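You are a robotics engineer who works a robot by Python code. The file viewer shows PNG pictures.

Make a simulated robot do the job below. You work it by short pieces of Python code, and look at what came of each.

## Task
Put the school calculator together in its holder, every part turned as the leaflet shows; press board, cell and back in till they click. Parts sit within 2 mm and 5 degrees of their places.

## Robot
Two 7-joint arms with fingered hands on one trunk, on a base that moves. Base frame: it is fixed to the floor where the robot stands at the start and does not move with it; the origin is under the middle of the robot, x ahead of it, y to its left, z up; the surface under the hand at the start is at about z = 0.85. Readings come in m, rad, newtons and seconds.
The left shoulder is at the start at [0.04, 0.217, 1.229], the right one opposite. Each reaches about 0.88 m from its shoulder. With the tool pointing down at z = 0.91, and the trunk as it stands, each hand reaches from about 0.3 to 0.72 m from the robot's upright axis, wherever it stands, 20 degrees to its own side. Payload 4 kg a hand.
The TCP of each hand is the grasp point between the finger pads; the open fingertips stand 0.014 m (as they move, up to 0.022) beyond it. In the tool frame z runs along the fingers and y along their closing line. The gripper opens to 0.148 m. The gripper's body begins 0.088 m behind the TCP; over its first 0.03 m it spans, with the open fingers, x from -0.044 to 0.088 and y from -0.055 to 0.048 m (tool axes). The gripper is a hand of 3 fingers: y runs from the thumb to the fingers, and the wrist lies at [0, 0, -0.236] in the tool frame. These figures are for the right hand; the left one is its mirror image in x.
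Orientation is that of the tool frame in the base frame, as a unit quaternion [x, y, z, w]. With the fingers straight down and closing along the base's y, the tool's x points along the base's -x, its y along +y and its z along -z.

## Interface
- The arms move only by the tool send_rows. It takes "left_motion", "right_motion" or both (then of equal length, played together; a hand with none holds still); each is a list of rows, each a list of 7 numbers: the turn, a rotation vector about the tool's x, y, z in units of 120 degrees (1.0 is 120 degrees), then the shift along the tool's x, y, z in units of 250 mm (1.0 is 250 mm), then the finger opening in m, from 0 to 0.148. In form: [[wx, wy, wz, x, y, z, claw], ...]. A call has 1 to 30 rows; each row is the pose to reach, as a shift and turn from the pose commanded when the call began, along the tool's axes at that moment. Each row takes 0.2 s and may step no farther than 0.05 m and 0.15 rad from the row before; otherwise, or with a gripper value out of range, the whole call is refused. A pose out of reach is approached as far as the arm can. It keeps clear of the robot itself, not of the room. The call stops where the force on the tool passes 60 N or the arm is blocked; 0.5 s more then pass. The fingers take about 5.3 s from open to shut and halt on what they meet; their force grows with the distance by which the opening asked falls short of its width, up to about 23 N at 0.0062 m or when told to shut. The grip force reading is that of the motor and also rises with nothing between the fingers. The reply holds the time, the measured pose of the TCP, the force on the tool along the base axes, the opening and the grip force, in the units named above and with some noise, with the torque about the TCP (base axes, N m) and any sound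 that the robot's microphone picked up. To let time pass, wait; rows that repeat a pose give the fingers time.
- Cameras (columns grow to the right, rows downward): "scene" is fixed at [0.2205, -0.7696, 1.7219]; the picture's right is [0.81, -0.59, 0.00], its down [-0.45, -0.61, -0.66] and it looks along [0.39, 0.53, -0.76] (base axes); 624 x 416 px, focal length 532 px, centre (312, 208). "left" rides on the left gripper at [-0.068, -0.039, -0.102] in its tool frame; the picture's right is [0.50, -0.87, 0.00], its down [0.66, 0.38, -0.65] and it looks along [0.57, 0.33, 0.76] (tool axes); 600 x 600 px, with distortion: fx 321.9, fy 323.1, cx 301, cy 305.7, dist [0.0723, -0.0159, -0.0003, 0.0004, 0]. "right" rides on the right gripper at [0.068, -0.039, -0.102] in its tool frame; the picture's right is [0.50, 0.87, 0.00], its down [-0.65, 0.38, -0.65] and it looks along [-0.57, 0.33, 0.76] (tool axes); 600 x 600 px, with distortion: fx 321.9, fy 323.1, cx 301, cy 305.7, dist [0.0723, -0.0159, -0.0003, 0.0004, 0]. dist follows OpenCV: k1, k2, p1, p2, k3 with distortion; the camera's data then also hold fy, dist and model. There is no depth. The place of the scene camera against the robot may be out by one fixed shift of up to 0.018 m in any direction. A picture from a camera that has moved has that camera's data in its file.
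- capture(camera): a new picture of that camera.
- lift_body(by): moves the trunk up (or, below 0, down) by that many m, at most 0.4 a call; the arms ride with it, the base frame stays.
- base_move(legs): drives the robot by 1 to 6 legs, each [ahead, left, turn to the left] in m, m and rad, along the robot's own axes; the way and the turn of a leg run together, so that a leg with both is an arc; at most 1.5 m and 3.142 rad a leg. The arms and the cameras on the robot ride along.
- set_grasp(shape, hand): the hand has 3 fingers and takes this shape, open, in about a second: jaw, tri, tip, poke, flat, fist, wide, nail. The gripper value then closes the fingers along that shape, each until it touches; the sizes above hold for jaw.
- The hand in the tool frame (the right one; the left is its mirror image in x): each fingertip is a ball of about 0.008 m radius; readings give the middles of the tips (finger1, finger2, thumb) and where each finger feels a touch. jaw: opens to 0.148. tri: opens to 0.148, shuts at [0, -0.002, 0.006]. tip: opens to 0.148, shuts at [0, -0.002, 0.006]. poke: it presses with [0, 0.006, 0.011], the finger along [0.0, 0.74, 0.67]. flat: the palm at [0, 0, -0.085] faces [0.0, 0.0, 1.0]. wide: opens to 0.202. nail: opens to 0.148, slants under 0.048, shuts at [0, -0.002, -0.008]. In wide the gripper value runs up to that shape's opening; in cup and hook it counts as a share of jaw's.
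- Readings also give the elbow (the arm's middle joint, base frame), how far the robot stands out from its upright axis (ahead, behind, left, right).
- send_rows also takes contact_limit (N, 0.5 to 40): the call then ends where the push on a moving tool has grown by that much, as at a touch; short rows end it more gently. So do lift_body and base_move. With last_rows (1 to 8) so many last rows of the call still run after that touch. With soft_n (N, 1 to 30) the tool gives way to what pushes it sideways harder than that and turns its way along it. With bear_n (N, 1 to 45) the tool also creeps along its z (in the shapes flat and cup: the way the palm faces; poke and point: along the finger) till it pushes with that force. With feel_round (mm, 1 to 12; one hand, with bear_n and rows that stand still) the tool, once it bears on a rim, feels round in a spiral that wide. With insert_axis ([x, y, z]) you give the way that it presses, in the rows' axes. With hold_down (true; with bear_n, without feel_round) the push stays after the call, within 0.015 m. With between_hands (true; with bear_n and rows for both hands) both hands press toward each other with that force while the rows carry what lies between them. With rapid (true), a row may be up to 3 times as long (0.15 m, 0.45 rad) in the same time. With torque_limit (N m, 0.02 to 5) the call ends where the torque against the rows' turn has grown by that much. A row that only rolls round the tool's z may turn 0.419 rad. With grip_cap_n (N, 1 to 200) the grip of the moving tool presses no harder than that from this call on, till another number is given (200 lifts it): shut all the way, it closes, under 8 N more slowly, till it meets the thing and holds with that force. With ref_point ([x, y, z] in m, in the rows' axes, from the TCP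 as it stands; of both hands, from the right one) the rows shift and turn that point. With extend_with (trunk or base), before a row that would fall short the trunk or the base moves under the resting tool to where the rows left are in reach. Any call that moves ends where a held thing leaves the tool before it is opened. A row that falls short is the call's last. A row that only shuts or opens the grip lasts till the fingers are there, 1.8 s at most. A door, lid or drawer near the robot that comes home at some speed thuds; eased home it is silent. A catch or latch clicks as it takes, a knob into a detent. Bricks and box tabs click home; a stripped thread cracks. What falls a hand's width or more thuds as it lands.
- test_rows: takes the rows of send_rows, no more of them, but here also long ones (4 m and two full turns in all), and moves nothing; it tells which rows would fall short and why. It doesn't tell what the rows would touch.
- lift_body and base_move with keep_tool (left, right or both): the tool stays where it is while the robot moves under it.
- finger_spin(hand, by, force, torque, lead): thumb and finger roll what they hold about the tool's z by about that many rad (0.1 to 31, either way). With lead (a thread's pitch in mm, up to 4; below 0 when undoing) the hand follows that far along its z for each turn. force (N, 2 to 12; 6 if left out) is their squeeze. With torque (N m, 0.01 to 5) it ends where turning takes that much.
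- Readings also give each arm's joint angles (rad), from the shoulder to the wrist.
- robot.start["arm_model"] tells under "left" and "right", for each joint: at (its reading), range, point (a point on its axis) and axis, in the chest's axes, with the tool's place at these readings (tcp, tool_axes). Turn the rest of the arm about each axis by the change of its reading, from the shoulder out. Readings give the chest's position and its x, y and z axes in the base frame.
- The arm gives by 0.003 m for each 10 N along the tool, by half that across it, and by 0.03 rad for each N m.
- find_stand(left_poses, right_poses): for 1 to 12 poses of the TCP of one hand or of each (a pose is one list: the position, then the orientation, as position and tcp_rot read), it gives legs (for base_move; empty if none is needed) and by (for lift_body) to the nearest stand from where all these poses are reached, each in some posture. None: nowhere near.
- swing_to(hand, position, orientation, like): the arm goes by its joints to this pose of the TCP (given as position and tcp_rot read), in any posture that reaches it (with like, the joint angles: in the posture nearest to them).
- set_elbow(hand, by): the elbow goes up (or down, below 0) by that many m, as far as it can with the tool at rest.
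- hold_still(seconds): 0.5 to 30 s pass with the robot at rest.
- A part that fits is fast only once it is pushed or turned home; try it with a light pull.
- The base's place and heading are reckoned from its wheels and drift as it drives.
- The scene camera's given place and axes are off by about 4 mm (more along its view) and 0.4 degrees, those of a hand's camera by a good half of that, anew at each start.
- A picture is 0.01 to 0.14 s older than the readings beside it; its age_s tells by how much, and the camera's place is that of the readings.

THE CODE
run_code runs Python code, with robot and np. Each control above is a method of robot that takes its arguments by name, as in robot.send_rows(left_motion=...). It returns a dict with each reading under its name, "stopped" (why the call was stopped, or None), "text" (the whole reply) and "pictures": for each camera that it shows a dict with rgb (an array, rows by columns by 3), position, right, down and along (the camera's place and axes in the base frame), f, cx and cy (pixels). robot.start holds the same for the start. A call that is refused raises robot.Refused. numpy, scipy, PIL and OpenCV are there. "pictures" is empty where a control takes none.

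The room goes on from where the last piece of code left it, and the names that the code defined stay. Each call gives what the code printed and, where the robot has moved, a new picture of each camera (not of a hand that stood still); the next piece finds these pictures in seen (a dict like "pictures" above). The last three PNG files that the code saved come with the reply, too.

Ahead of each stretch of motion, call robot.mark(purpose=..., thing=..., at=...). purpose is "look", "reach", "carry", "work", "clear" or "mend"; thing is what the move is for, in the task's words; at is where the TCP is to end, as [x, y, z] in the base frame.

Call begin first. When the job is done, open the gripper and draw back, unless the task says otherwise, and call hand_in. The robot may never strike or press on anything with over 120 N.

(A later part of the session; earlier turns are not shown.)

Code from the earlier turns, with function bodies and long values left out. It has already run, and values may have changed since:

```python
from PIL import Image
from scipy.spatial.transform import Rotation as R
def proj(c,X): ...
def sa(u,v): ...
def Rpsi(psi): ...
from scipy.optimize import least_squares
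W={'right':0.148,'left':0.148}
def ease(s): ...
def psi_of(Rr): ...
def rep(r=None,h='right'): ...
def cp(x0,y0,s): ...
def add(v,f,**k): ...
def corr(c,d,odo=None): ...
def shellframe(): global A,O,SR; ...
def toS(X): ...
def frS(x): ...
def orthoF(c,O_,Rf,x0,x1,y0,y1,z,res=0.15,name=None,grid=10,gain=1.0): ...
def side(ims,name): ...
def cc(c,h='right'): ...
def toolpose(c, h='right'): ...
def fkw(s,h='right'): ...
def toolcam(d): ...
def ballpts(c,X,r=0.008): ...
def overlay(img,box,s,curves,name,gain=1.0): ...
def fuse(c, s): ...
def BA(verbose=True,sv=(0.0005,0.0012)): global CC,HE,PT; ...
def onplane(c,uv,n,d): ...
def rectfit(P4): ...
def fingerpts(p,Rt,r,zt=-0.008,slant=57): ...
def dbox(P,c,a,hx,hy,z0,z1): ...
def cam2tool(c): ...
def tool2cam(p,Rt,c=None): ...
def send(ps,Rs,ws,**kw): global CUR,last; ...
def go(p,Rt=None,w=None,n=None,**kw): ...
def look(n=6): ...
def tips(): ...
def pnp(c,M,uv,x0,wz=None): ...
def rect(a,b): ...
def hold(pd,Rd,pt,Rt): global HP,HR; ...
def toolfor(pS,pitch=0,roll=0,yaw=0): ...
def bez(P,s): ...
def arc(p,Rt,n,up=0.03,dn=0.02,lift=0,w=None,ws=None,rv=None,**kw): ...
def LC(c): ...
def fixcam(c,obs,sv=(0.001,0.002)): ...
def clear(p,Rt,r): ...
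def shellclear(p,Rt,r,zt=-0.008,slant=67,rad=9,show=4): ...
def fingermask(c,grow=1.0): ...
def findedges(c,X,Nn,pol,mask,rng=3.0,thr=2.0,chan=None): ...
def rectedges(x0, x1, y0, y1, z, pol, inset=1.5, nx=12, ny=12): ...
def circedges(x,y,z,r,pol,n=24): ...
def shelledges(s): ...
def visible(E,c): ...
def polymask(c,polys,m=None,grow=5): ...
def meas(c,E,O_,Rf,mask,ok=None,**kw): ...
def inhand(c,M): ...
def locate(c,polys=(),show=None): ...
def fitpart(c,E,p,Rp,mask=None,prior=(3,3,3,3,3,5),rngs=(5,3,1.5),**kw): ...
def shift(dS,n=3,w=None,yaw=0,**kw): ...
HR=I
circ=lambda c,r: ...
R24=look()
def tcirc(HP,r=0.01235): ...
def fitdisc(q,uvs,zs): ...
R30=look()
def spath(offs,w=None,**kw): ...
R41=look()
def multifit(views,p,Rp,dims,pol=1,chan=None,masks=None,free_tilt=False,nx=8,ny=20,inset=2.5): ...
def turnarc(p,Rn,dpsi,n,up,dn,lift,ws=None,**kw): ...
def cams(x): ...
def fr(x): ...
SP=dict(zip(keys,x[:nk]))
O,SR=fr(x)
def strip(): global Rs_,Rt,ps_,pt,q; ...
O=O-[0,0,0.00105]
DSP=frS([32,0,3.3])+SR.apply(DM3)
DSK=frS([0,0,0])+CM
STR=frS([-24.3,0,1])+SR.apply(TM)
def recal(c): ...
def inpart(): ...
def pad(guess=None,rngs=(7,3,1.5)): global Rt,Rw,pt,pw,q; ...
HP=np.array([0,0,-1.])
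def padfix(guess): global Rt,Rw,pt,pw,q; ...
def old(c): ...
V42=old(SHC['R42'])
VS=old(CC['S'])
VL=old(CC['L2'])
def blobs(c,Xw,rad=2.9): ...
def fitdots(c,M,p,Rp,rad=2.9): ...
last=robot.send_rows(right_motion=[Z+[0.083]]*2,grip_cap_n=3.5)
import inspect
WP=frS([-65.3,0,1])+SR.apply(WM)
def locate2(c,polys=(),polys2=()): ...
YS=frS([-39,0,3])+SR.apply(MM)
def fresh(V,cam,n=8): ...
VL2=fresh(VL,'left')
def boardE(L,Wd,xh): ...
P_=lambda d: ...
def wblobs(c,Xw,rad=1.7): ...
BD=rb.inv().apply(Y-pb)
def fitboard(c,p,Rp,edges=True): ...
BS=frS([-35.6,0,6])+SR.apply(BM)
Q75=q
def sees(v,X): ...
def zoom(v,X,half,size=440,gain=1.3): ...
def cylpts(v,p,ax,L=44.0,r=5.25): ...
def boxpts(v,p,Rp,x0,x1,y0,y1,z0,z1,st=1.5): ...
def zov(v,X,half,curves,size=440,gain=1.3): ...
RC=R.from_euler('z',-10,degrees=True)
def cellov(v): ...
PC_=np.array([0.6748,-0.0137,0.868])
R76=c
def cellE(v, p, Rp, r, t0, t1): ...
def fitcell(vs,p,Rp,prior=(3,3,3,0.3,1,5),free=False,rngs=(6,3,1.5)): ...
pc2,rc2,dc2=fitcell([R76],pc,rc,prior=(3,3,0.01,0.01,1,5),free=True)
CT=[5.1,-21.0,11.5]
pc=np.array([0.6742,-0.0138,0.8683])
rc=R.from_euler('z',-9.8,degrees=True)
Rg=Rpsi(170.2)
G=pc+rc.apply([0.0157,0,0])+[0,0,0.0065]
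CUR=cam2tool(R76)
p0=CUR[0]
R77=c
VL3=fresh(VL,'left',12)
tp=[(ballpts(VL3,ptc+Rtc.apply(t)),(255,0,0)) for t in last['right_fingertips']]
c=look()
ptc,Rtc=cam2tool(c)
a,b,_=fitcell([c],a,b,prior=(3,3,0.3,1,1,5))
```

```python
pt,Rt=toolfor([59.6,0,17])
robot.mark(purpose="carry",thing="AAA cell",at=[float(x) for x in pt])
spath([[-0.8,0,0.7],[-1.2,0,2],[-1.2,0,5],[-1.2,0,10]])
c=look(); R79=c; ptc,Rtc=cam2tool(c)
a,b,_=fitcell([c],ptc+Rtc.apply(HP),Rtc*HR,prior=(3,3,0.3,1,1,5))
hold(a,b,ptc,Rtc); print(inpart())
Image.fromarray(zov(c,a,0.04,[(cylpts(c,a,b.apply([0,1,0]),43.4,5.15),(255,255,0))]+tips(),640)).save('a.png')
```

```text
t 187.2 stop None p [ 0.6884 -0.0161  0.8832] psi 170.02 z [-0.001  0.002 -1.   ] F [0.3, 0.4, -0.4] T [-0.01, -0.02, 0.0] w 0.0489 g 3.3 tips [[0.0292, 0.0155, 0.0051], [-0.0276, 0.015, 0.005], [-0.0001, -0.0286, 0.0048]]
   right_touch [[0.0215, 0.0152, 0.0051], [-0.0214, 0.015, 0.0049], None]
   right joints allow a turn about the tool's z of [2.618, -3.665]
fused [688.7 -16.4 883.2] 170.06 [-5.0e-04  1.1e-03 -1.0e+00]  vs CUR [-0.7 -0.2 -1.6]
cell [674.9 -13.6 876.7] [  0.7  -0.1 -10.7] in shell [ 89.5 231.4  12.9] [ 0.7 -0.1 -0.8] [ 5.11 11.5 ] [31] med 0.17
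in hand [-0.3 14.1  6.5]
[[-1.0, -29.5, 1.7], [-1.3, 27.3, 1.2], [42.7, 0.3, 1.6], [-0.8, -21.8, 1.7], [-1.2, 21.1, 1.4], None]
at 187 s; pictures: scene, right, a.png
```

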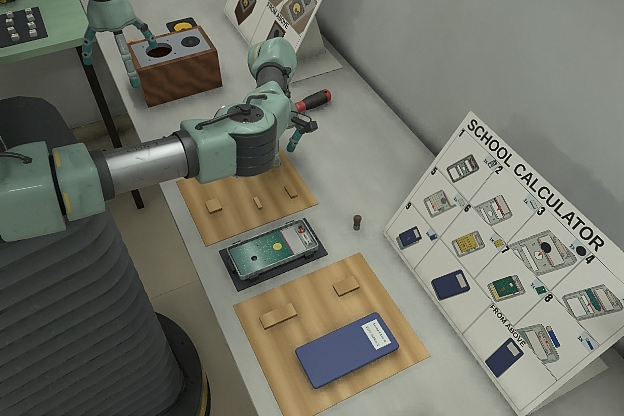

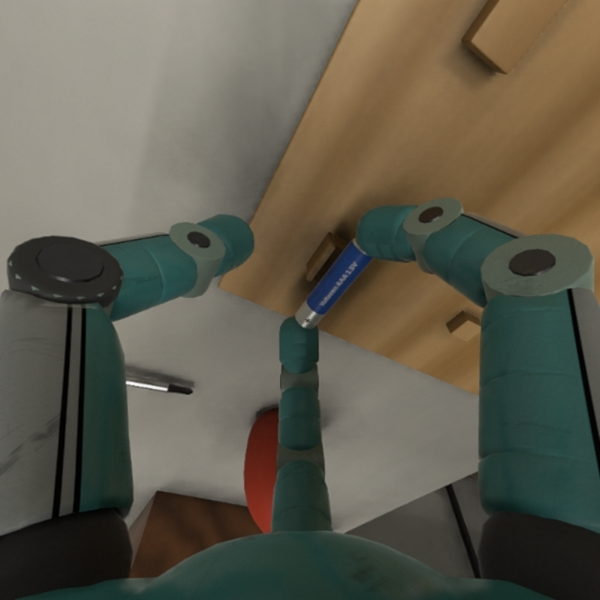

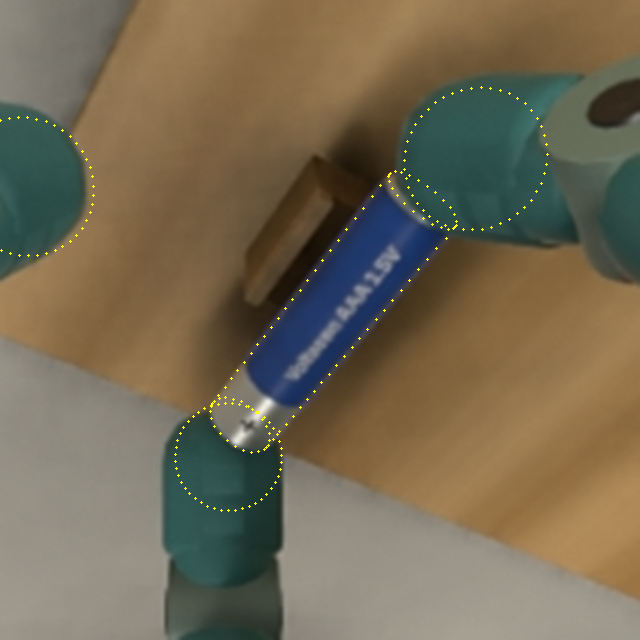

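```python
HP=np.array([-0.1,14.5,6.7])/1000; HR=Rpsi(170.12).inv()*R.from_euler('z',-0.4,degrees=True)*SR
pt,Rt=toolfor([59.6,0.5,21]); print(toS(pt),psi_of(Rt))
CUR=cam2tool(R79)
arc(pt,Rt,14,up=0.04,dn=0.022)
c=look()
CM=np.array([[sx*6,sy*23,sz*6] for sx in(1,-1) for sy in(1,-1) for sz in(1,-1)])/1000
q=locate2(c,[DSP,DSK,STR,WP,YS],[BS,inhand(c,CM)]); Q80=q
ptc,Rtc=cam2tool(q); a,b,_=fitcell([q],ptc+Rtc.apply(HP),Rtc*HR,prior=(3,3,0.3,1,1,5)); print(toS(ptc+Rtc.apply(HP)).round(1),inpart())
overlay(q['f32'],(150,30,550,380),3.3,[(q['uv'],(255,0,0))],'o.png',1.4);
```

```text
[74.10034477  0.50128392 27.7       ] 170.52
t 191.0 stop None p [ 0.6196 -0.2383  0.8933] psi 170.51 z [-0.001  0.002 -1.   ] F [-0.7, -0.6, -0.6] T [0.04, 0.01, 0.01] w 0.0489 g 3.5 tips [[0.0292, 0.0155, 0.0051], [-0.0276, 0.015, 0.005], [-0.0001, -0.0286, 0.0048]]
   right_touch [[0.022, 0.0149, 0.0056], [-0.0217, 0.0149, 0.0053], None]
   right joints allow a turn about the tool's z of [2.967, -3.665]
fused [ 620.1 -239.3  893. ] 170.51 [-4.0e-04  1.5e-03 -1.0e+00]  vs CUR [ 0.  -0.8  1.5]
locate [-0.2  1.6 -3.5] n 83 0 med 0.06 tool in shell [73.8  1.2 25.7]
cell [ 606.2 -235.2  883.2] [  0.5   0.1 -10.2] in shell [59.9  1.3 19.5] [ 0.5  0.1 -0.3] [ 5.11 11.5 ] [31] med 0.14
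[59.3  1.3 19. ] [[-0.8, -29.3, 1.6], [-0.7, 27.5, 1.7], [43.1, 0.3, 1.9], [-0.2, -22.1, 1.1], [-0.6, 21.6, 1.4], None]
at 191 s; pictures: scene, right, o.png
```

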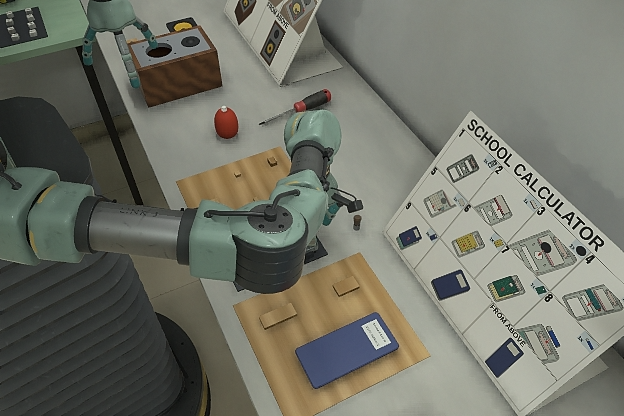

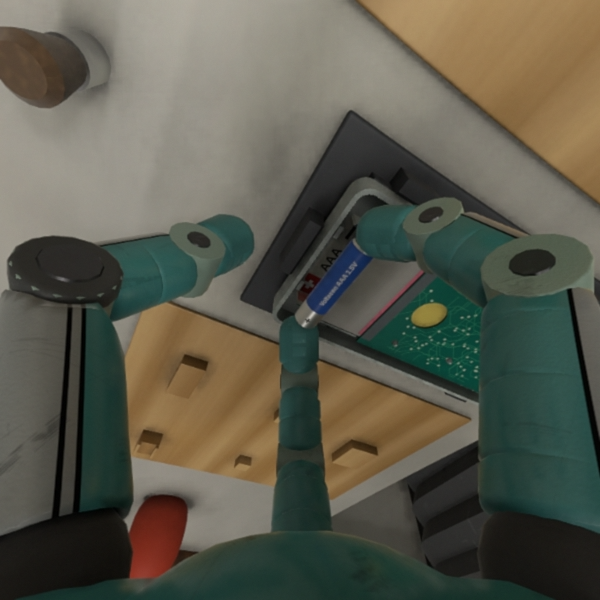

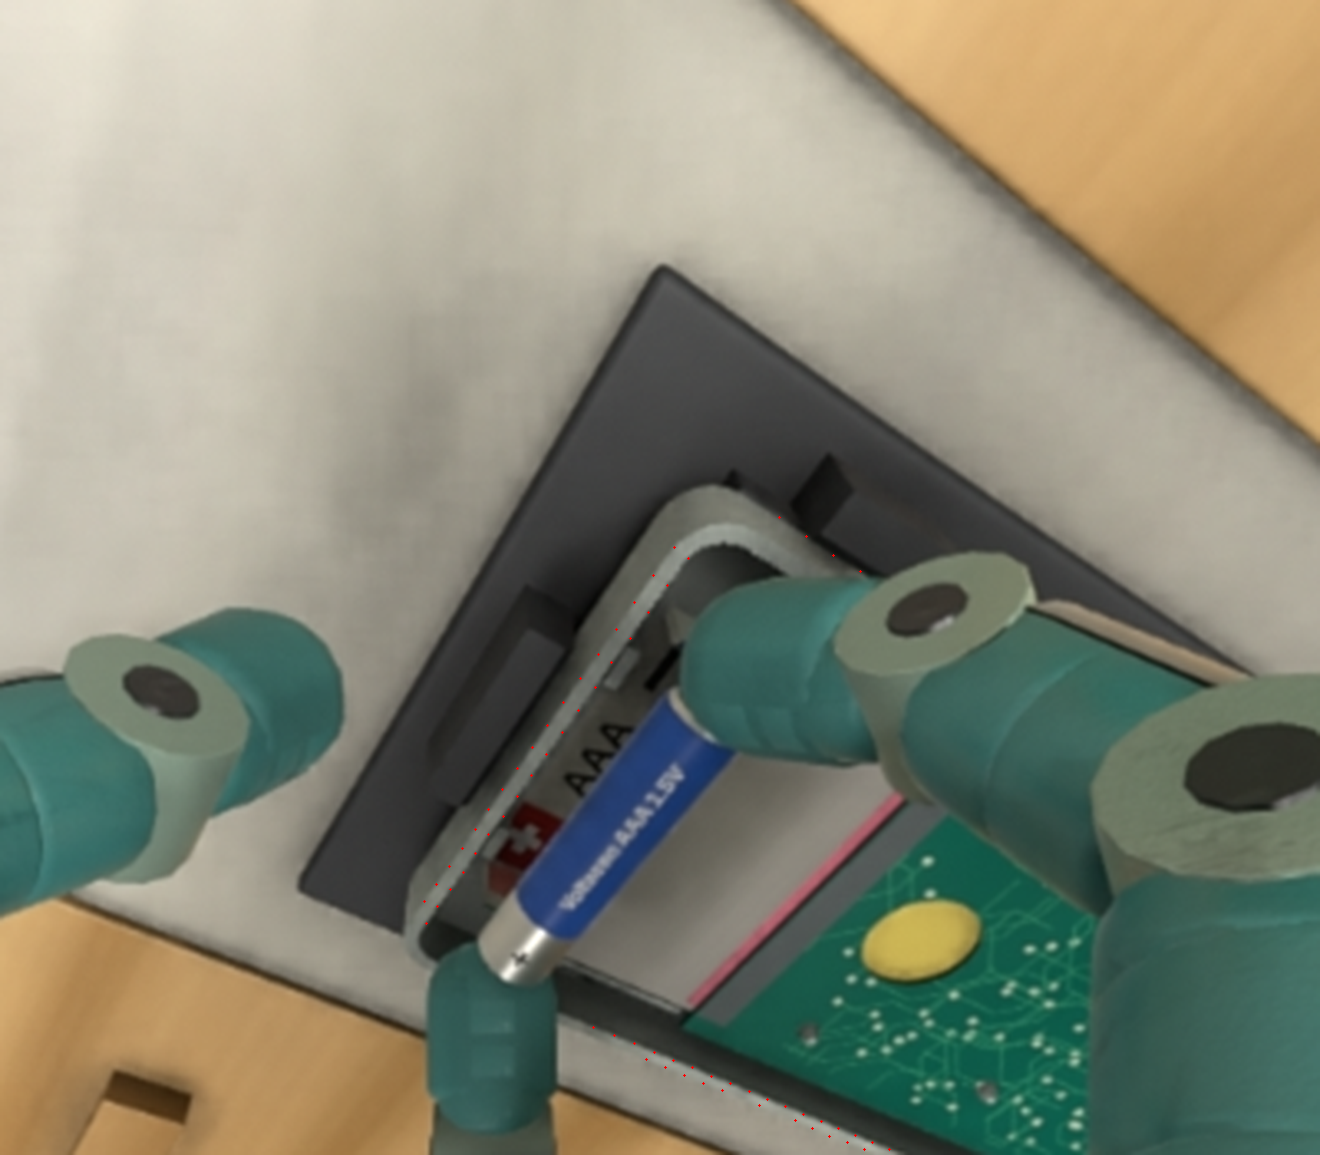

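```python
PBS,RBS=frS([-35.1,0.1,4.85]),SR*R.from_euler('z',0.4,degrees=True)
def locate3(c,polys=(),outer=False):
    m=polymask(c,polys); s=SP
    E=rectedges(s['x0']+s['t'],s['x1']-s['t'],-s['w']+s['t'],s['w']-s['t'],s['h'],-1,6,80,30); Xw=frS(E[:,:3]); d=np.zeros(6); XB=PBS+RBS.apply(BD)
    for rng in(4,3,1.5):
        q=corr(c,d/1000); idx,uv,n=meas(q,E,O,SR,m,rng=rng); i,ub,_=wblobs(q,XB)
        k=[not m[int(v),int(u)] for u,v in ub]; i=i[k]; ub=ub[k]
        so=least_squares(lambda d:np.r_[((proj(corr(c,d/1000),Xw[idx])-uv)*n).sum(1)/0.4,(proj(corr(c,d/1000),XB[i])-ub).ravel()/0.4,d/np.r_[[1.2]*3,[1.5]*3]],d,loss='cauchy',f_scale=rng); d=so.x
    q=corr(c,d/1000); print('locate',((cam2tool(q)[0]-cam2tool(c)[0])*1000).round(1),'n',len(idx),len(i),'med %.2f'%(np.median(np.abs(so.fun))*.4),'tool in shell',toS(cam2tool(q)[0]).round(1))
    q['uv']=np.vstack([uv,ub]); return q
q=locate3(c,[inhand(c,CM)]); Q80=q
ptc,Rtc=cam2tool(q); a,b,_=fitcell([q],ptc+Rtc.apply(HP),Rtc*HR,prior=(3,3,0.3,1,1,5)); print(toS(ptc+Rtc.apply(HP)).round(1),[toS(ptc+Rtc.apply(t)).round(1) for t in last['right_touch'][:2]])
overlay(q['f32'],(200,130,520,430),4,[(q['uv'],(255,0,0))],'o.png',1.4);
Q24=locate(R24,[DSP,DSK]); Q30=locate(R30,[DSP,DSK])
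side([orthoF(v,O,SR,45,75,-40,40,0,res=0.12,gain=1.5).transpose(1,0,2) for v in (Q80,Q75,Q24,Q30,V42)],'a.png')
Image.fromarray(np.vstack([np.hstack([orthoF(v,O,SR,46,74,-38,38,z,res=0.12,gain=1.4) for z in(0,10)]) for v in (Q80,Q75,Q24,Q30,V42)])).save('a.png')
```

```text
locate [ 0.4 -1.2 -0.6] n 81 13 med 0.06 tool in shell [74.8 -1.4 28.6]
cell [ 606.8 -238.   886.2] [  0.4   0.1 -10.3] in shell [61.  -1.3 22.4] [ 0.4  0.1 -0.4] [ 5.11 11.5 ] [31] med 0.14
[60.3 -1.4 21.9] [array([ 60. , -23.5,  23. ]), array([59.8, 20.2, 23.3])]
locate [ 0.   0.4 -0.7] n 167 med 0.07 tool in shell [-0.2 -0.3 21.9]
locate [-0.5  1.3 -1.1] n 200 med 0.06 tool in shell [-19.1  10.1  27.6]
at 191 s; pictures: o.png, a.png
```

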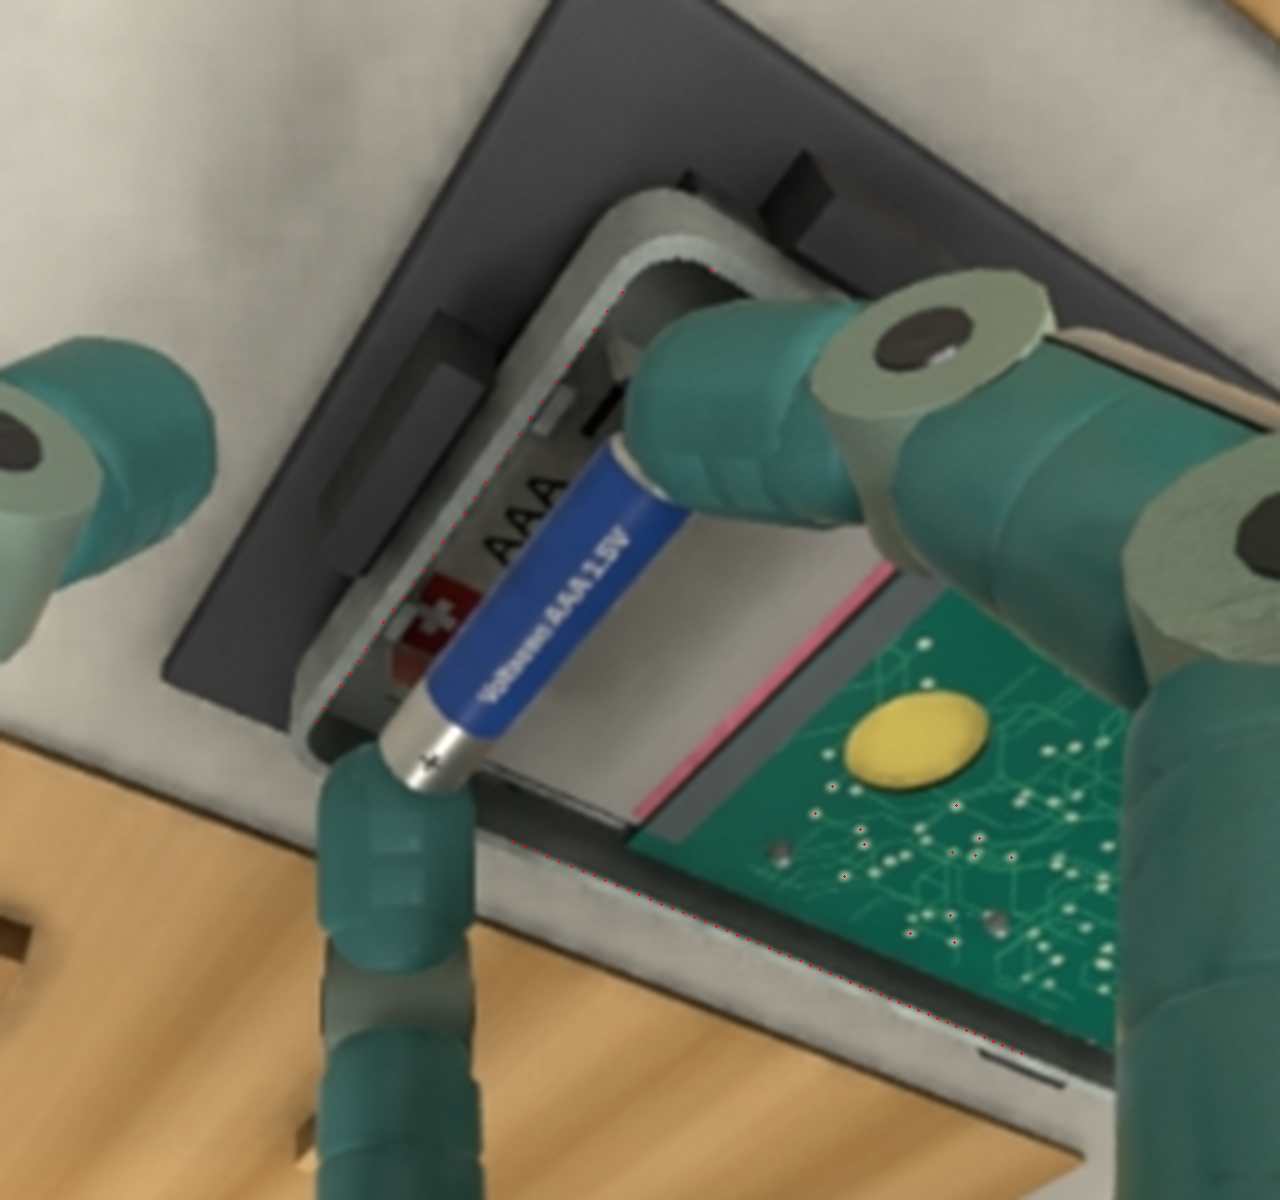

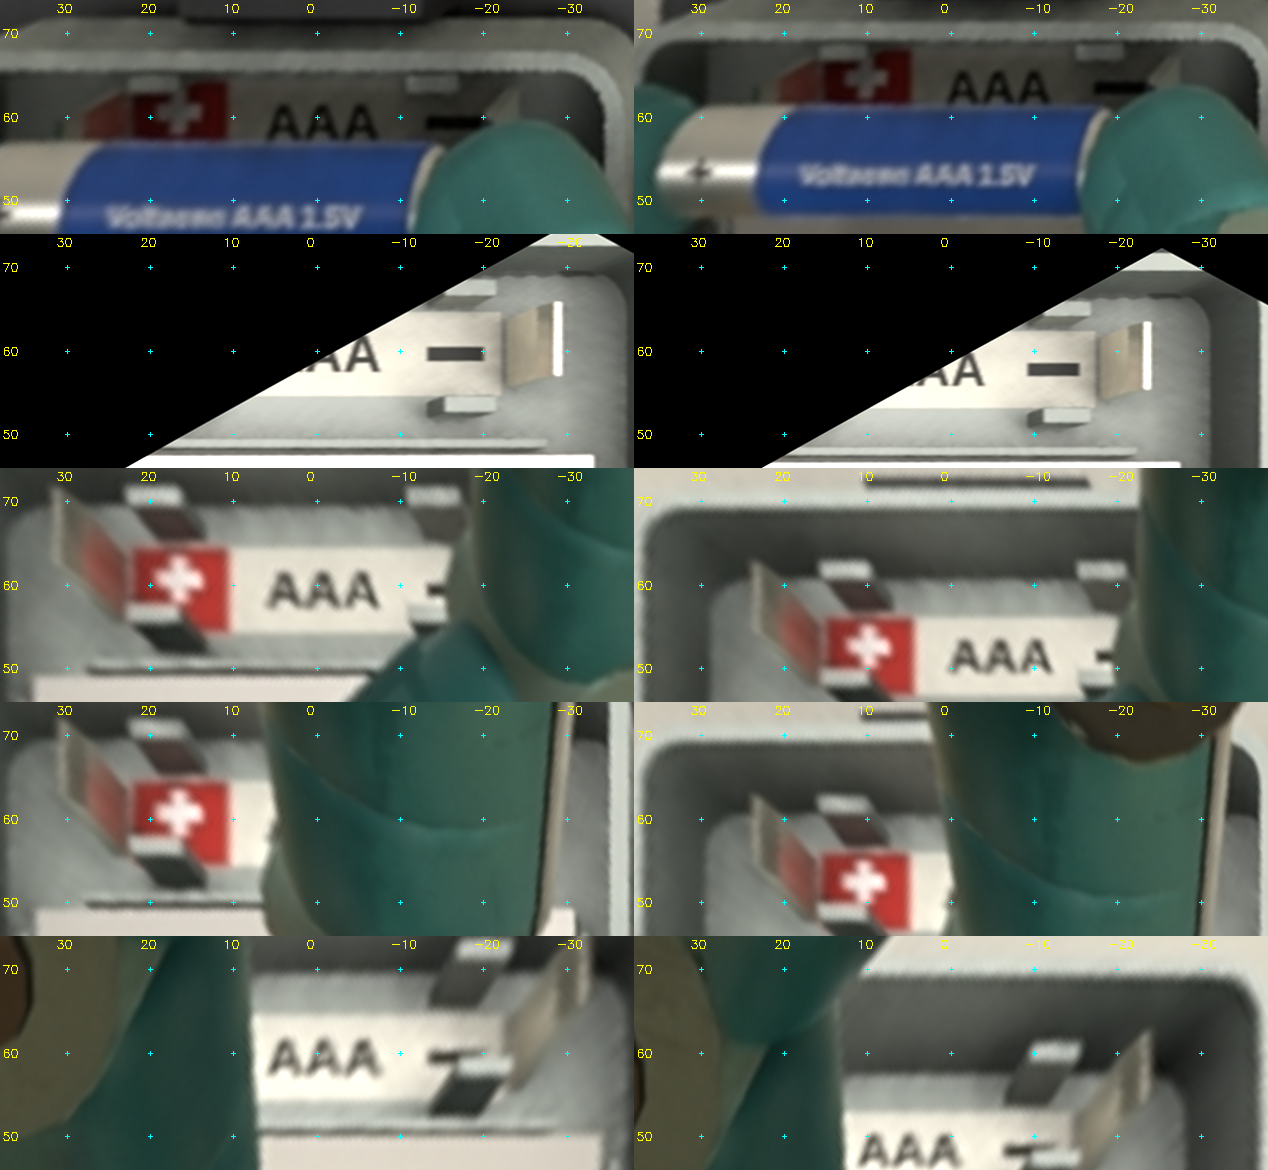

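```python
e=np.array([-0.9,1.5,-7.5])
spath([[e[0],e[1],-3],[e[0],e[1],-6],e,e],contact_limit=2.0)
c=look(); q=locate3(c,[inhand(c,CM)]); Q81=q
ptc,Rtc=cam2tool(q); a,b,_=fitcell([q],ptc+Rtc.apply(HP),Rtc*HR,prior=(3,3,0.1,1,1,5)); print(toS(ptc+Rtc.apply(HP)).round(1),[toS(ptc+Rtc.apply(t)).round(1) for t in last['right_touch'][:2]])
overlay(q['f32'],(240,160,440,360),5,[(q['uv'],(255,0,0))],'o.png',1.4);
```

```text
t 192.3 stop stopped in row 4 (right hand): the force on the tool changed by as much as was asked; the commanded pose now lies on the row's line, as far along as the tool got p [ 0.6196 -0.2355  0.8878] psi 170.51 z [-0.003  0.    -1.   ] F [0.5, -1.1, 0.9] T [-0.03, 0.06, 0.03] w 0.0489 g 3.4 tips [[0.0282, 0.015, 0.0043], [-0.0276, 0.015, 0.005], [-0.0001, -0.0286, 0.0048]]
   right_touch [[0.0229, 0.0158, 0.0082], [-0.0221, 0.0152, 0.0047], None]
   right joints allow a turn about the tool's z of [2.967, -3.665]
   stopped in row 4 (right hand) the force on the tool changed by as much as was asked; the commanded pose now lies on the row's line, as far along as the tool got
fused [ 619.5 -236.1  887.3] 170.5 [-0.0018  0.001  -1.    ]  vs CUR [0.1 0.7 3.3]
locate [-0.1 -1.3 -0.5] n 81 12 med 0.09 tool in shell [73.3  1.3 23. ]
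cell [ 605.7 -234.4  880.2] [ -0.2   0.1 -10. ] in shell [59.3  2.1 16.4] [-0.2  0.1 -0.1] [ 5.11 11.5 ] [29] med 0.22
[58.8  1.4 16.3] [array([ 57.6, -21.6,  14.8]), array([58. , 23.4, 18.3])]
at 192 s; pictures: scene, right, o.png
```

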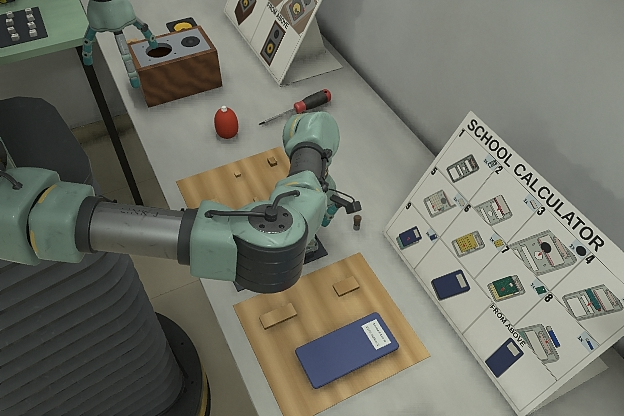

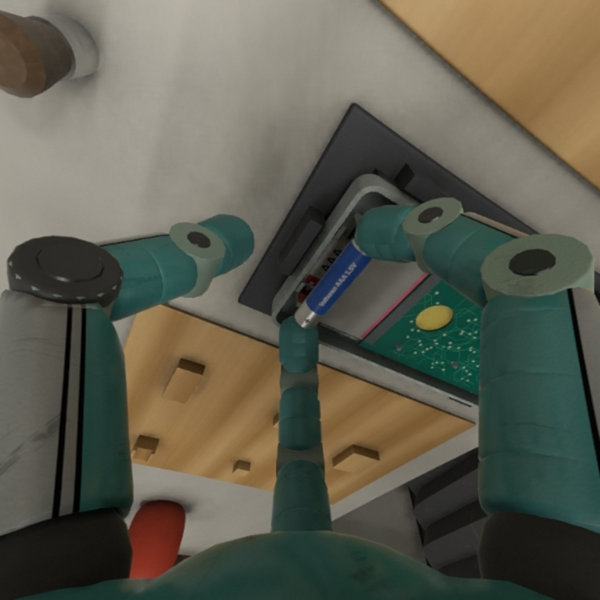

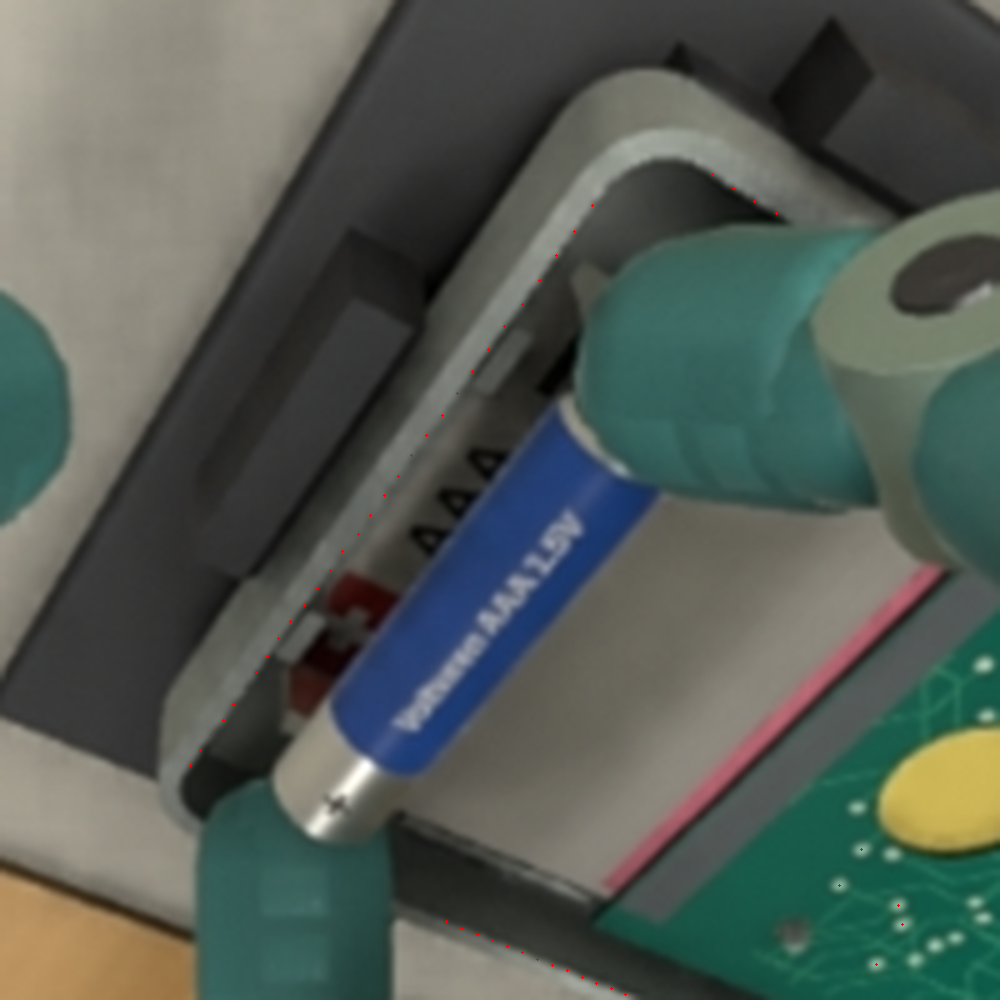

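```python
spath([[0.4,-1.4,0]])
def cellcheck():
    global c,q,ptc,Rtc,a,b
    c=look(); q=locate3(c,[inhand(c,CM)])
    ptc,Rtc=cam2tool(q); a,b,_=fitcell([q],ptc+Rtc.apply(HP),Rtc*HR,prior=(3,3,0.1,1,1,5)); print(toS(ptc+Rtc.apply(HP)).round(1),[None if t is None else toS(ptc+Rtc.apply(t)).round(1) for t in last['right_fingertips'][:2]+last.get('right_touch',[])])
cellcheck(); Q82=q
```

```text
t 192.8 stop None p [ 0.6211 -0.2368  0.8886] psi 170.51 z [-0.001  0.002 -1.   ] F [0.6, -0.7, 0.3] T [0.0, 0.04, 0.02] w 0.0489 g 3.8 tips [[0.0282, 0.015, 0.0043], [-0.0276, 0.015, 0.005], [-0.0001, -0.0286, 0.0048]]
   right_touch [[0.0218, 0.0152, 0.0056], [-0.0221, 0.0155, 0.0048], None]
   right joints allow a turn about the tool's z of [2.967, -3.665]
fused [ 620.9 -236.8  888.4] 170.45 [-9.0e-04  1.7e-03 -1.0e+00]  vs CUR [1.3 1.4 4.4]
locate [-1.1 -1.2 -1.5] n 78 12 med 0.09 tool in shell [73.7  0.9 23.1]
cell [ 606.1 -234.9  880.3] [-0.2  0.1 -9.7] in shell [59.8  1.6 16.5] [-0.2  0.1  0.2] [ 5.11 11.5 ] [28] med 0.22
[59.2  0.9 16.5] [array([ 58.9, -27.4,  18.8]), array([58.5, 28.4, 18.2]), array([ 58.6, -21. ,  17.5]), array([58.1, 22.9, 18.4]), None]
at 193 s; pictures: scene
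```

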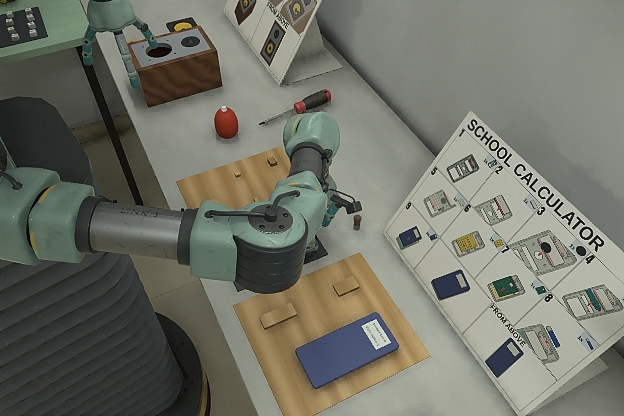

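```python
spath([[0,-1.2,0]])
cellcheck(); Q83=q
```

```text
t 193.2 stop None p [ 0.6191 -0.2374  0.8872] psi 170.51 z [-0.001  0.002 -1.   ] F [0.2, -0.3, -0.9] T [-0.03, 0.0, 0.0] w 0.0489 g 3.2 tips [[0.0282, 0.015, 0.0043], [-0.0276, 0.015, 0.005], [-0.0001, -0.0286, 0.0048]]
   right_touch [[0.0218, 0.0154, 0.005], [-0.0216, 0.0143, 0.0053], None]
   right joints allow a turn about the tool's z of [2.967, -3.665]
fused [ 619.5 -237.6  886.9] 170.5 [-4.0e-04  1.1e-03 -1.0e+00]  vs CUR [0.1 1.8 2.9]
locate [-0.4 -1.9 -0.2] n 79 12 med 0.08 tool in shell [73.4 -0.7 22.9]
cell [ 605.5 -236.4  880.1] [-0.2  0.1 -9.8] in shell [59.4 -0.  16.3] [-0.2  0.1  0. ] [ 5.11 11.5 ] [28] med 0.20
[58.8 -0.7 16.3] [array([ 58.5, -29. ,  18.7]), array([58.2, 26.8, 18. ]), array([ 58.1, -22.6,  18. ]), array([58.9, 20.8, 17.7]), None]
at 193 s; pictures: scene
```

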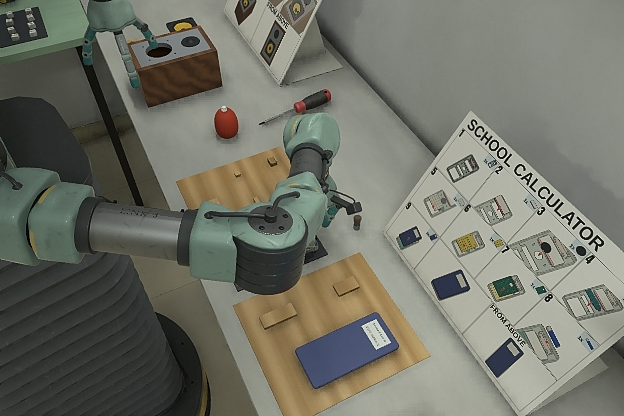

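```python
spath([[0,0,0]],w=[0.057])
c=look(); CS=frS([59.5,0,7])+SR.apply(CM); q=locate3(c,[CS]); Q84=q
a,b,_=fitcell([q],frS([59.5,0,6.8]),SR,prior=(0.4,0.5,3,5,1,2))
VL3=fresh(VL,'left',12)
Image.fromarray(np.hstack([zov(q,a,0.04,[(cylpts(q,a,b.apply([0,1,0]),43.4,5.15),(255,255,0))],660,1.6),zov(VL3,a,0.07,[],660)])).save('a.png')
```

```text
t 194.1 stop None p [ 0.619  -0.2377  0.8872] psi 170.51 z [-0.001  0.002 -1.   ] F [0.0, 0.0, 1.1] T [0.03, 0.02, 0.0] w 0.0557 g 0.1 tips [[0.0315, 0.0183, 0.0061], [-0.0312, 0.0179, 0.0057], [-0.0001, -0.0356, 0.0067]]
   left_mean force [-0.28, 0.03, -0.01]
   right_mean force [-0.09, 0.16, -0.18]
   right joints allow a turn about the tool's z of [2.967, -3.665]
fused [ 619.4 -237.9  886.9] 170.52 [-6.0e-04  1.1e-03 -1.0e+00]  vs CUR [0.  1.6 2.9]
locate [-0.4 -1.8 -0.3] n 56 14 med 0.07 tool in shell [73.2 -0.9 22.9]
cell [ 605.1 -236.5  874.5] [ -3.4  -0.  -10.7] in shell [59.  -0.1 10.7] [-3.4 -0.  -0.8] [ 5.1 11.5] [34] med 0.10
left [-0.9  1.6  6.3]
at 194 s; pictures: scene, right, a.png
```

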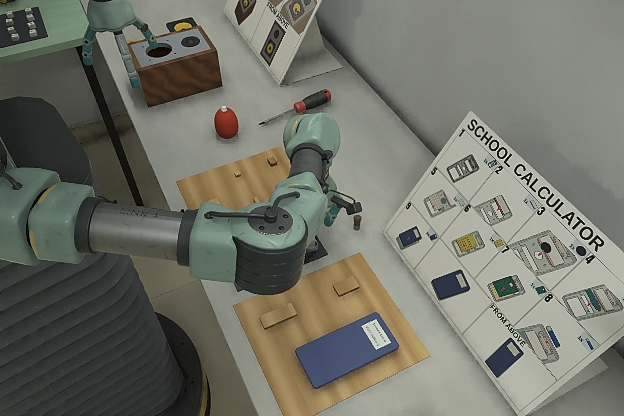

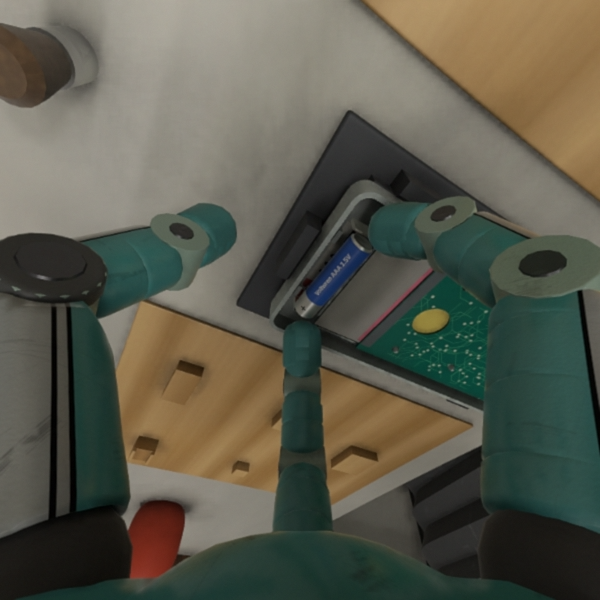

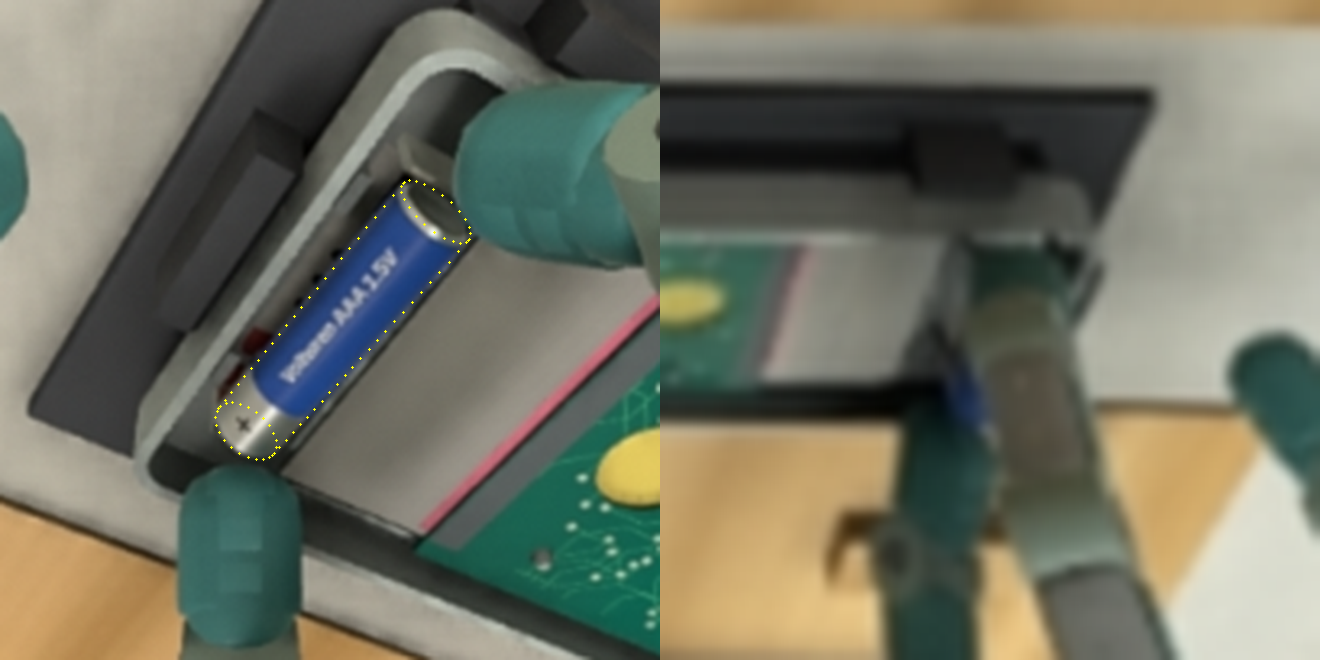

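```python
c=look(16); q=locate3(c,[CS]); Q84=q
a,b,_=fitcell([q],a,b,prior=(9,9,9,9,1,9))
a1,b1,_=fitcell([R77],np.array([.6743,-.0147,.8687]),rc,prior=(9,9,9,9,1,9))
def seatov(v):
    cv=[(boxpts(v,O,SR,x0,x1,y0,y1,0,4.5,0.7),(0,255,0)) for x0,x1 in((52.2,53.9),(65.1,66.8)) for y0,y1 in((13,19),(-19,-13))]
    return cv+[(boxpts(v,O,SR,55.5,63.5,y0,y1,0,8,0.7),(255,0,0)) for y0,y1 in((22.8,23.8),(-23.8,-22.8))]
VL4=dict(VL3); 
Image.fromarray(np.vstack([np.hstack([zov(q,a,0.028,[],660,2.0),zov(q,a,0.028,seatov(q),660,2.0)]),np.hstack([zov(V42,frS([59.5,-20,4]),0.016,[],660,1.3),zov(Q75,frS([59.5,-20,4]),0.02,seatov(Q75),660,1.3)])])).save('a.png')
```

```text
fused [ 619.4 -237.9  886.9] 170.52 [-6.0e-04  1.1e-03 -1.0e+00]  vs CUR [0.  1.6 2.9]
locate [-0.4 -1.8 -0.3] n 56 14 med 0.07 tool in shell [73.2 -0.9 22.9]
cell [ 605.  -236.4  874.3] [ -3.3  -0.  -10.7] in shell [58.9 -0.  10.5] [-3.3 -0.  -0.9] [ 5.1 11.5] [34] med 0.07
cell [674.4 -14.9 868.9] [-0.1 -0.  -9.9] in shell [ 89.3 230.1   5.1] [-0.1 -0.   0. ] [ 5.1 11.5] [34] med 0.05
at 194 s; pictures: a.png
```

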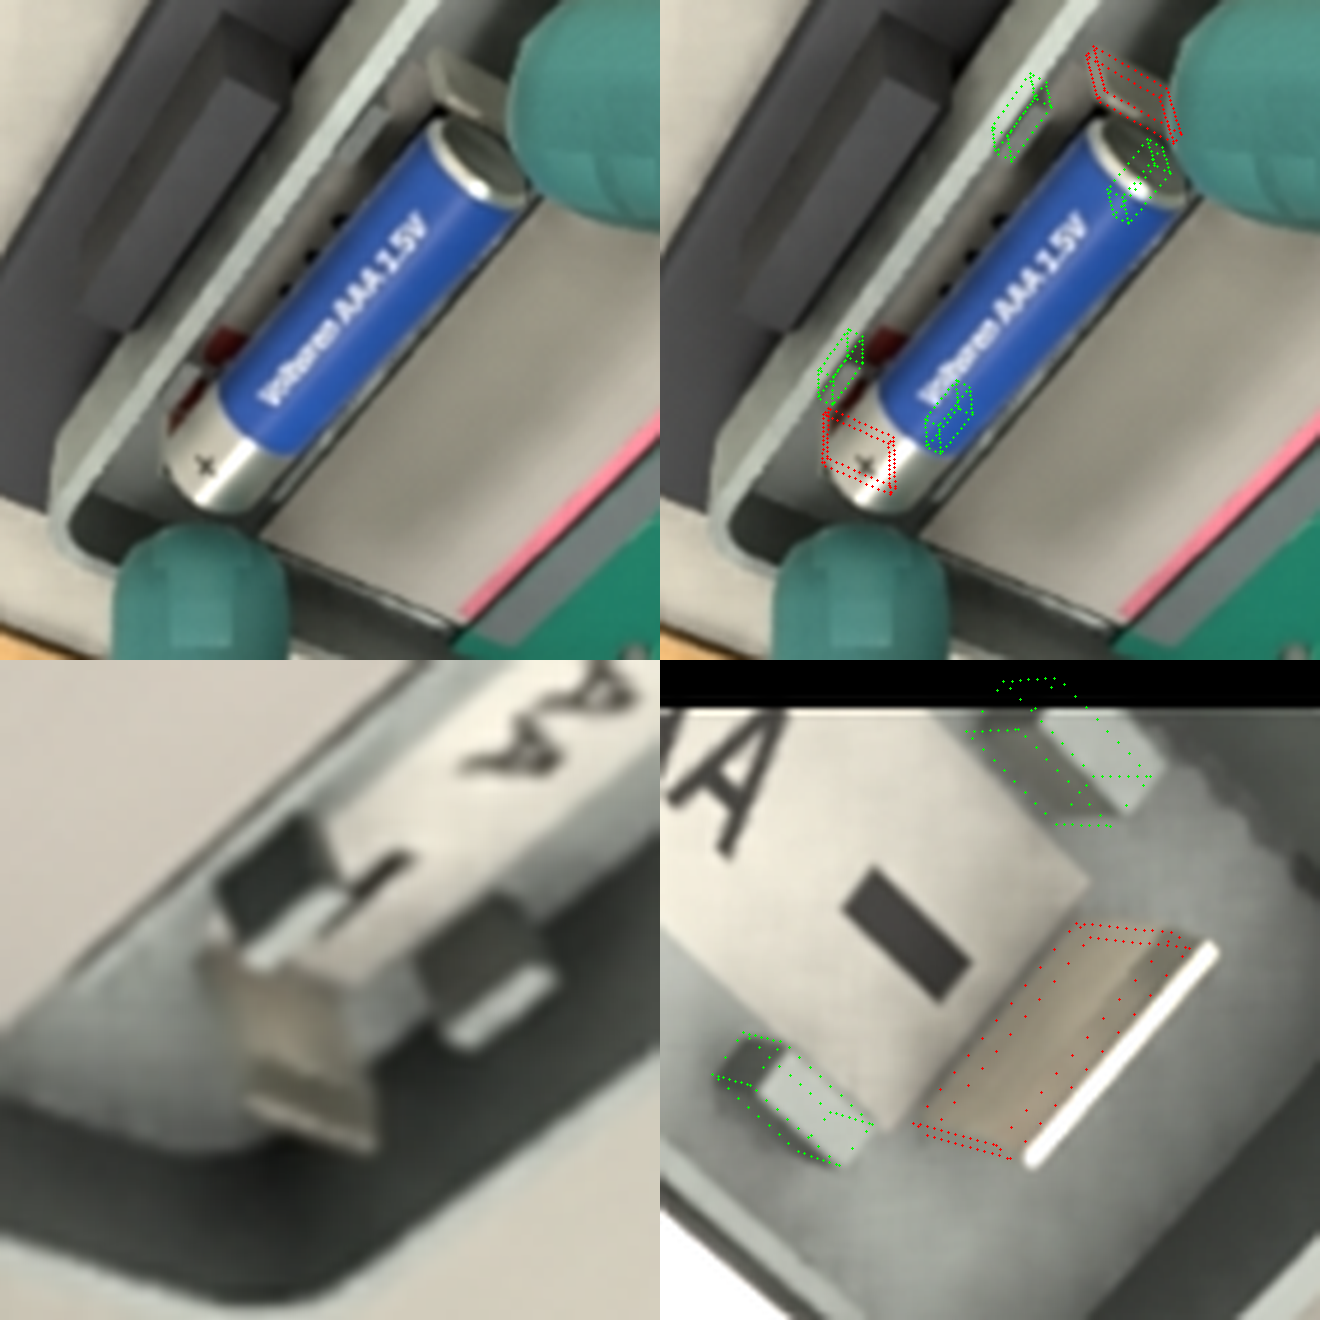

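```python
robot.mark(purpose="work",thing="AAA cell",at=[float(x) for x in frS([67.3,0,25.2])])
zs=[6,12,16,17,17,17,16.5,15.5,14,12.5]; ws=[0.057,0.057,0.052,0.046,0.040,0.034,0.028,0.022,0.016,0.016]
spath([[-5.9*ease((i+1)/10),0.9*ease((i+1)/10),z] for i,z in enumerate(zs)],w=ws,grip_cap_n=200)
c=look(); q=locate3(c,[CS]); Q85=q; ptc,Rtc=cam2tool(q)
print([toS(ptc+Rtc.apply(t)).round(1) for t in last['right_fingertips']])
a,b,_=fitcell([q],a,b,prior=(1,1,1,2,1,2))
Image.fromarray(zov(q,a,0.04,[(cylpts(q,a,b.apply([0,1,0]),43.4,5.15),(255,255,0))],660,1.6)).save('a.png')
```

```text
t 197.8 stop None p [ 0.6138 -0.2368  0.8992] psi 170.51 z [-0.001  0.002 -1.   ] F [0.1, 0.4, 0.0] T [0.02, 0.02, -0.03] w 0.0173 g 0.1 tips [[0.0118, 0.0068, 0.0048], [-0.0123, 0.0072, 0.0042], [-0.0006, -0.0157, 0.0055]]
   right joints allow a turn about the tool's z of [2.967, -3.665]
fused [ 613.9 -237.1  899.3] 170.51 [-3.0e-04  1.5e-03 -1.0e+00]  vs CUR [0.2 0.4 2.8]
Traceback (most recent call last):
  File "code125", line 4, in <module>
    c=look(); q=locate3(c,[CS]); Q85=q; ptc,Rtc=cam2tool(q)
                ~~~~~~~^^^^^^^^
  File "code119", line 8, in locate3
    so=least_squares(lambda d:np.r_[((proj(corr(c,d/1000),Xw[idx])-uv)*n).sum(1)/0.4,(proj(corr(c,d/1000),XB[i])-ub).ravel()/0.4,d/np.r_[[1.2]*3,[1.5]*3]],d,loss='cauchy',f_scale=rng); d=so.x
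  File "code119", line 8, in <lambda>
    so=least_squares(lambda d:np.r_[((proj(corr(c,d/1000),Xw[idx])-uv)*n).sum(1)/0.4,(proj(corr(c,d/1000),XB[i])-ub).ravel()/0.4,d/np.r_[[1.2]*3,[1.5]*3]],d,loss='cauchy',f_scale=rng); d=so.x
                                                                                                          ~~^^^
IndexError: arrays used as indices must be of integer (or boolean) type
at 198 s; pictures: scene, right
```

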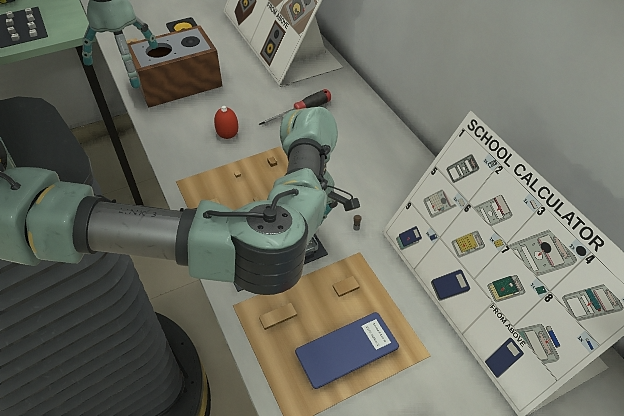

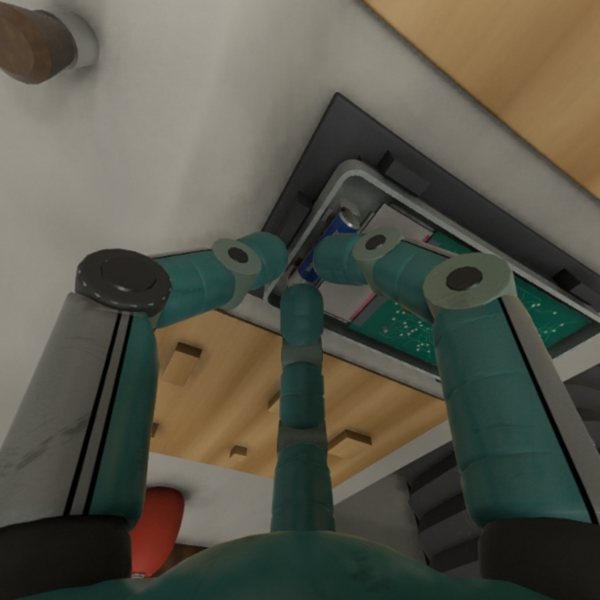

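```python
src=inspect.getsource(locate3).replace("k=[not m[int(v),int(u)] for u,v in ub]; i=i[k]; ub=ub[k]","ub=ub.reshape(-1,2); k=np.array([not m[int(v),int(u)] for u,v in ub],bool); i=i.astype(int)[k]; ub=ub[k]").replace("(proj(corr(c,d/1000),XB[i])-ub).ravel()/0.4","((proj(corr(c,d/1000),XB[i])-ub).ravel()/0.4 if len(i) else [])")
exec(src)
q=locate3(c,[CS]); Q85=q; ptc,Rtc=cam2tool(q)
T=np.array([toS(ptc+Rtc.apply(t)) for t in last['right_fingertips']]); print(T.round(1))
e=np.array([59.3,0,0])-T[:2].mean(0); print(e); assert abs(e[0])<2.5 and abs(e[1])<2.5
spath([[e[0],e[1],z] for z in(-3,-6,-8,-10,-12,-14,-16)],contact_limit=18)
c=look(); q=locate3(c,[CS]); Q86=q; ptc,Rtc=cam2tool(q)
print([None if t is None else toS(ptc+Rtc.apply(t)).round(1) for t in last['right_fingertips']+last.get('right_touch',[])])
Image.fromarray(zov(q,a,0.04,[(cylpts(q,frS([59.5,0,5.3]),SR.apply([0,1,0]),43.4,5.15),(255,255,0))],660,1.6)).save('a.png')
```

```text
locate [ 0.5 -1.1  0.2] n 81 0 med 0.04 tool in shell [68.5 -0.2 35.7]
[[ 61.8 -12.   30.9]
 [ 61.3  12.1  31.5]
 [ 84.2   0.5  30.2]]
[-2.24255755e+00 -1.13685426e-02 -3.12055823e+01]
t 199.8 stop None p [ 0.6118 -0.2367  0.8891] psi 170.51 z [ 0.     0.003 -1.   ] F [-1.2, -0.6, 11.3] T [0.01, 0.1, 0.0] w 0.0171 g 0.1 tips [[0.0147, 0.0074, 0.005], [-0.0124, 0.0086, 0.005], [-0.0001, -0.0161, 0.0062]]
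   right_touch [[0.0116, 0.0072, 0.0142], [-0.0121, 0.0067, 0.0139], None]
   right joints allow a turn about the tool's z of [2.967, -3.665]
   heard snap
fused [ 612.2 -237.   889.3] 170.52 [ 0.0012  0.0029 -1.    ]  vs CUR [0.7 0.2 8.8]
locate [ 0.1 -0.4 -1.3] n 63 0 med 0.03 tool in shell [66.3  0.2 24.2]
[array([ 59. , -14.5,  19.2]), array([57.6, 12.6, 19.3]), array([82.4,  0.4, 18.1]), array([ 59.2, -11.4,  10. ]), array([59.5, 12.3, 10.4]), None]
at 200 s; pictures: scene, right, a.png
```

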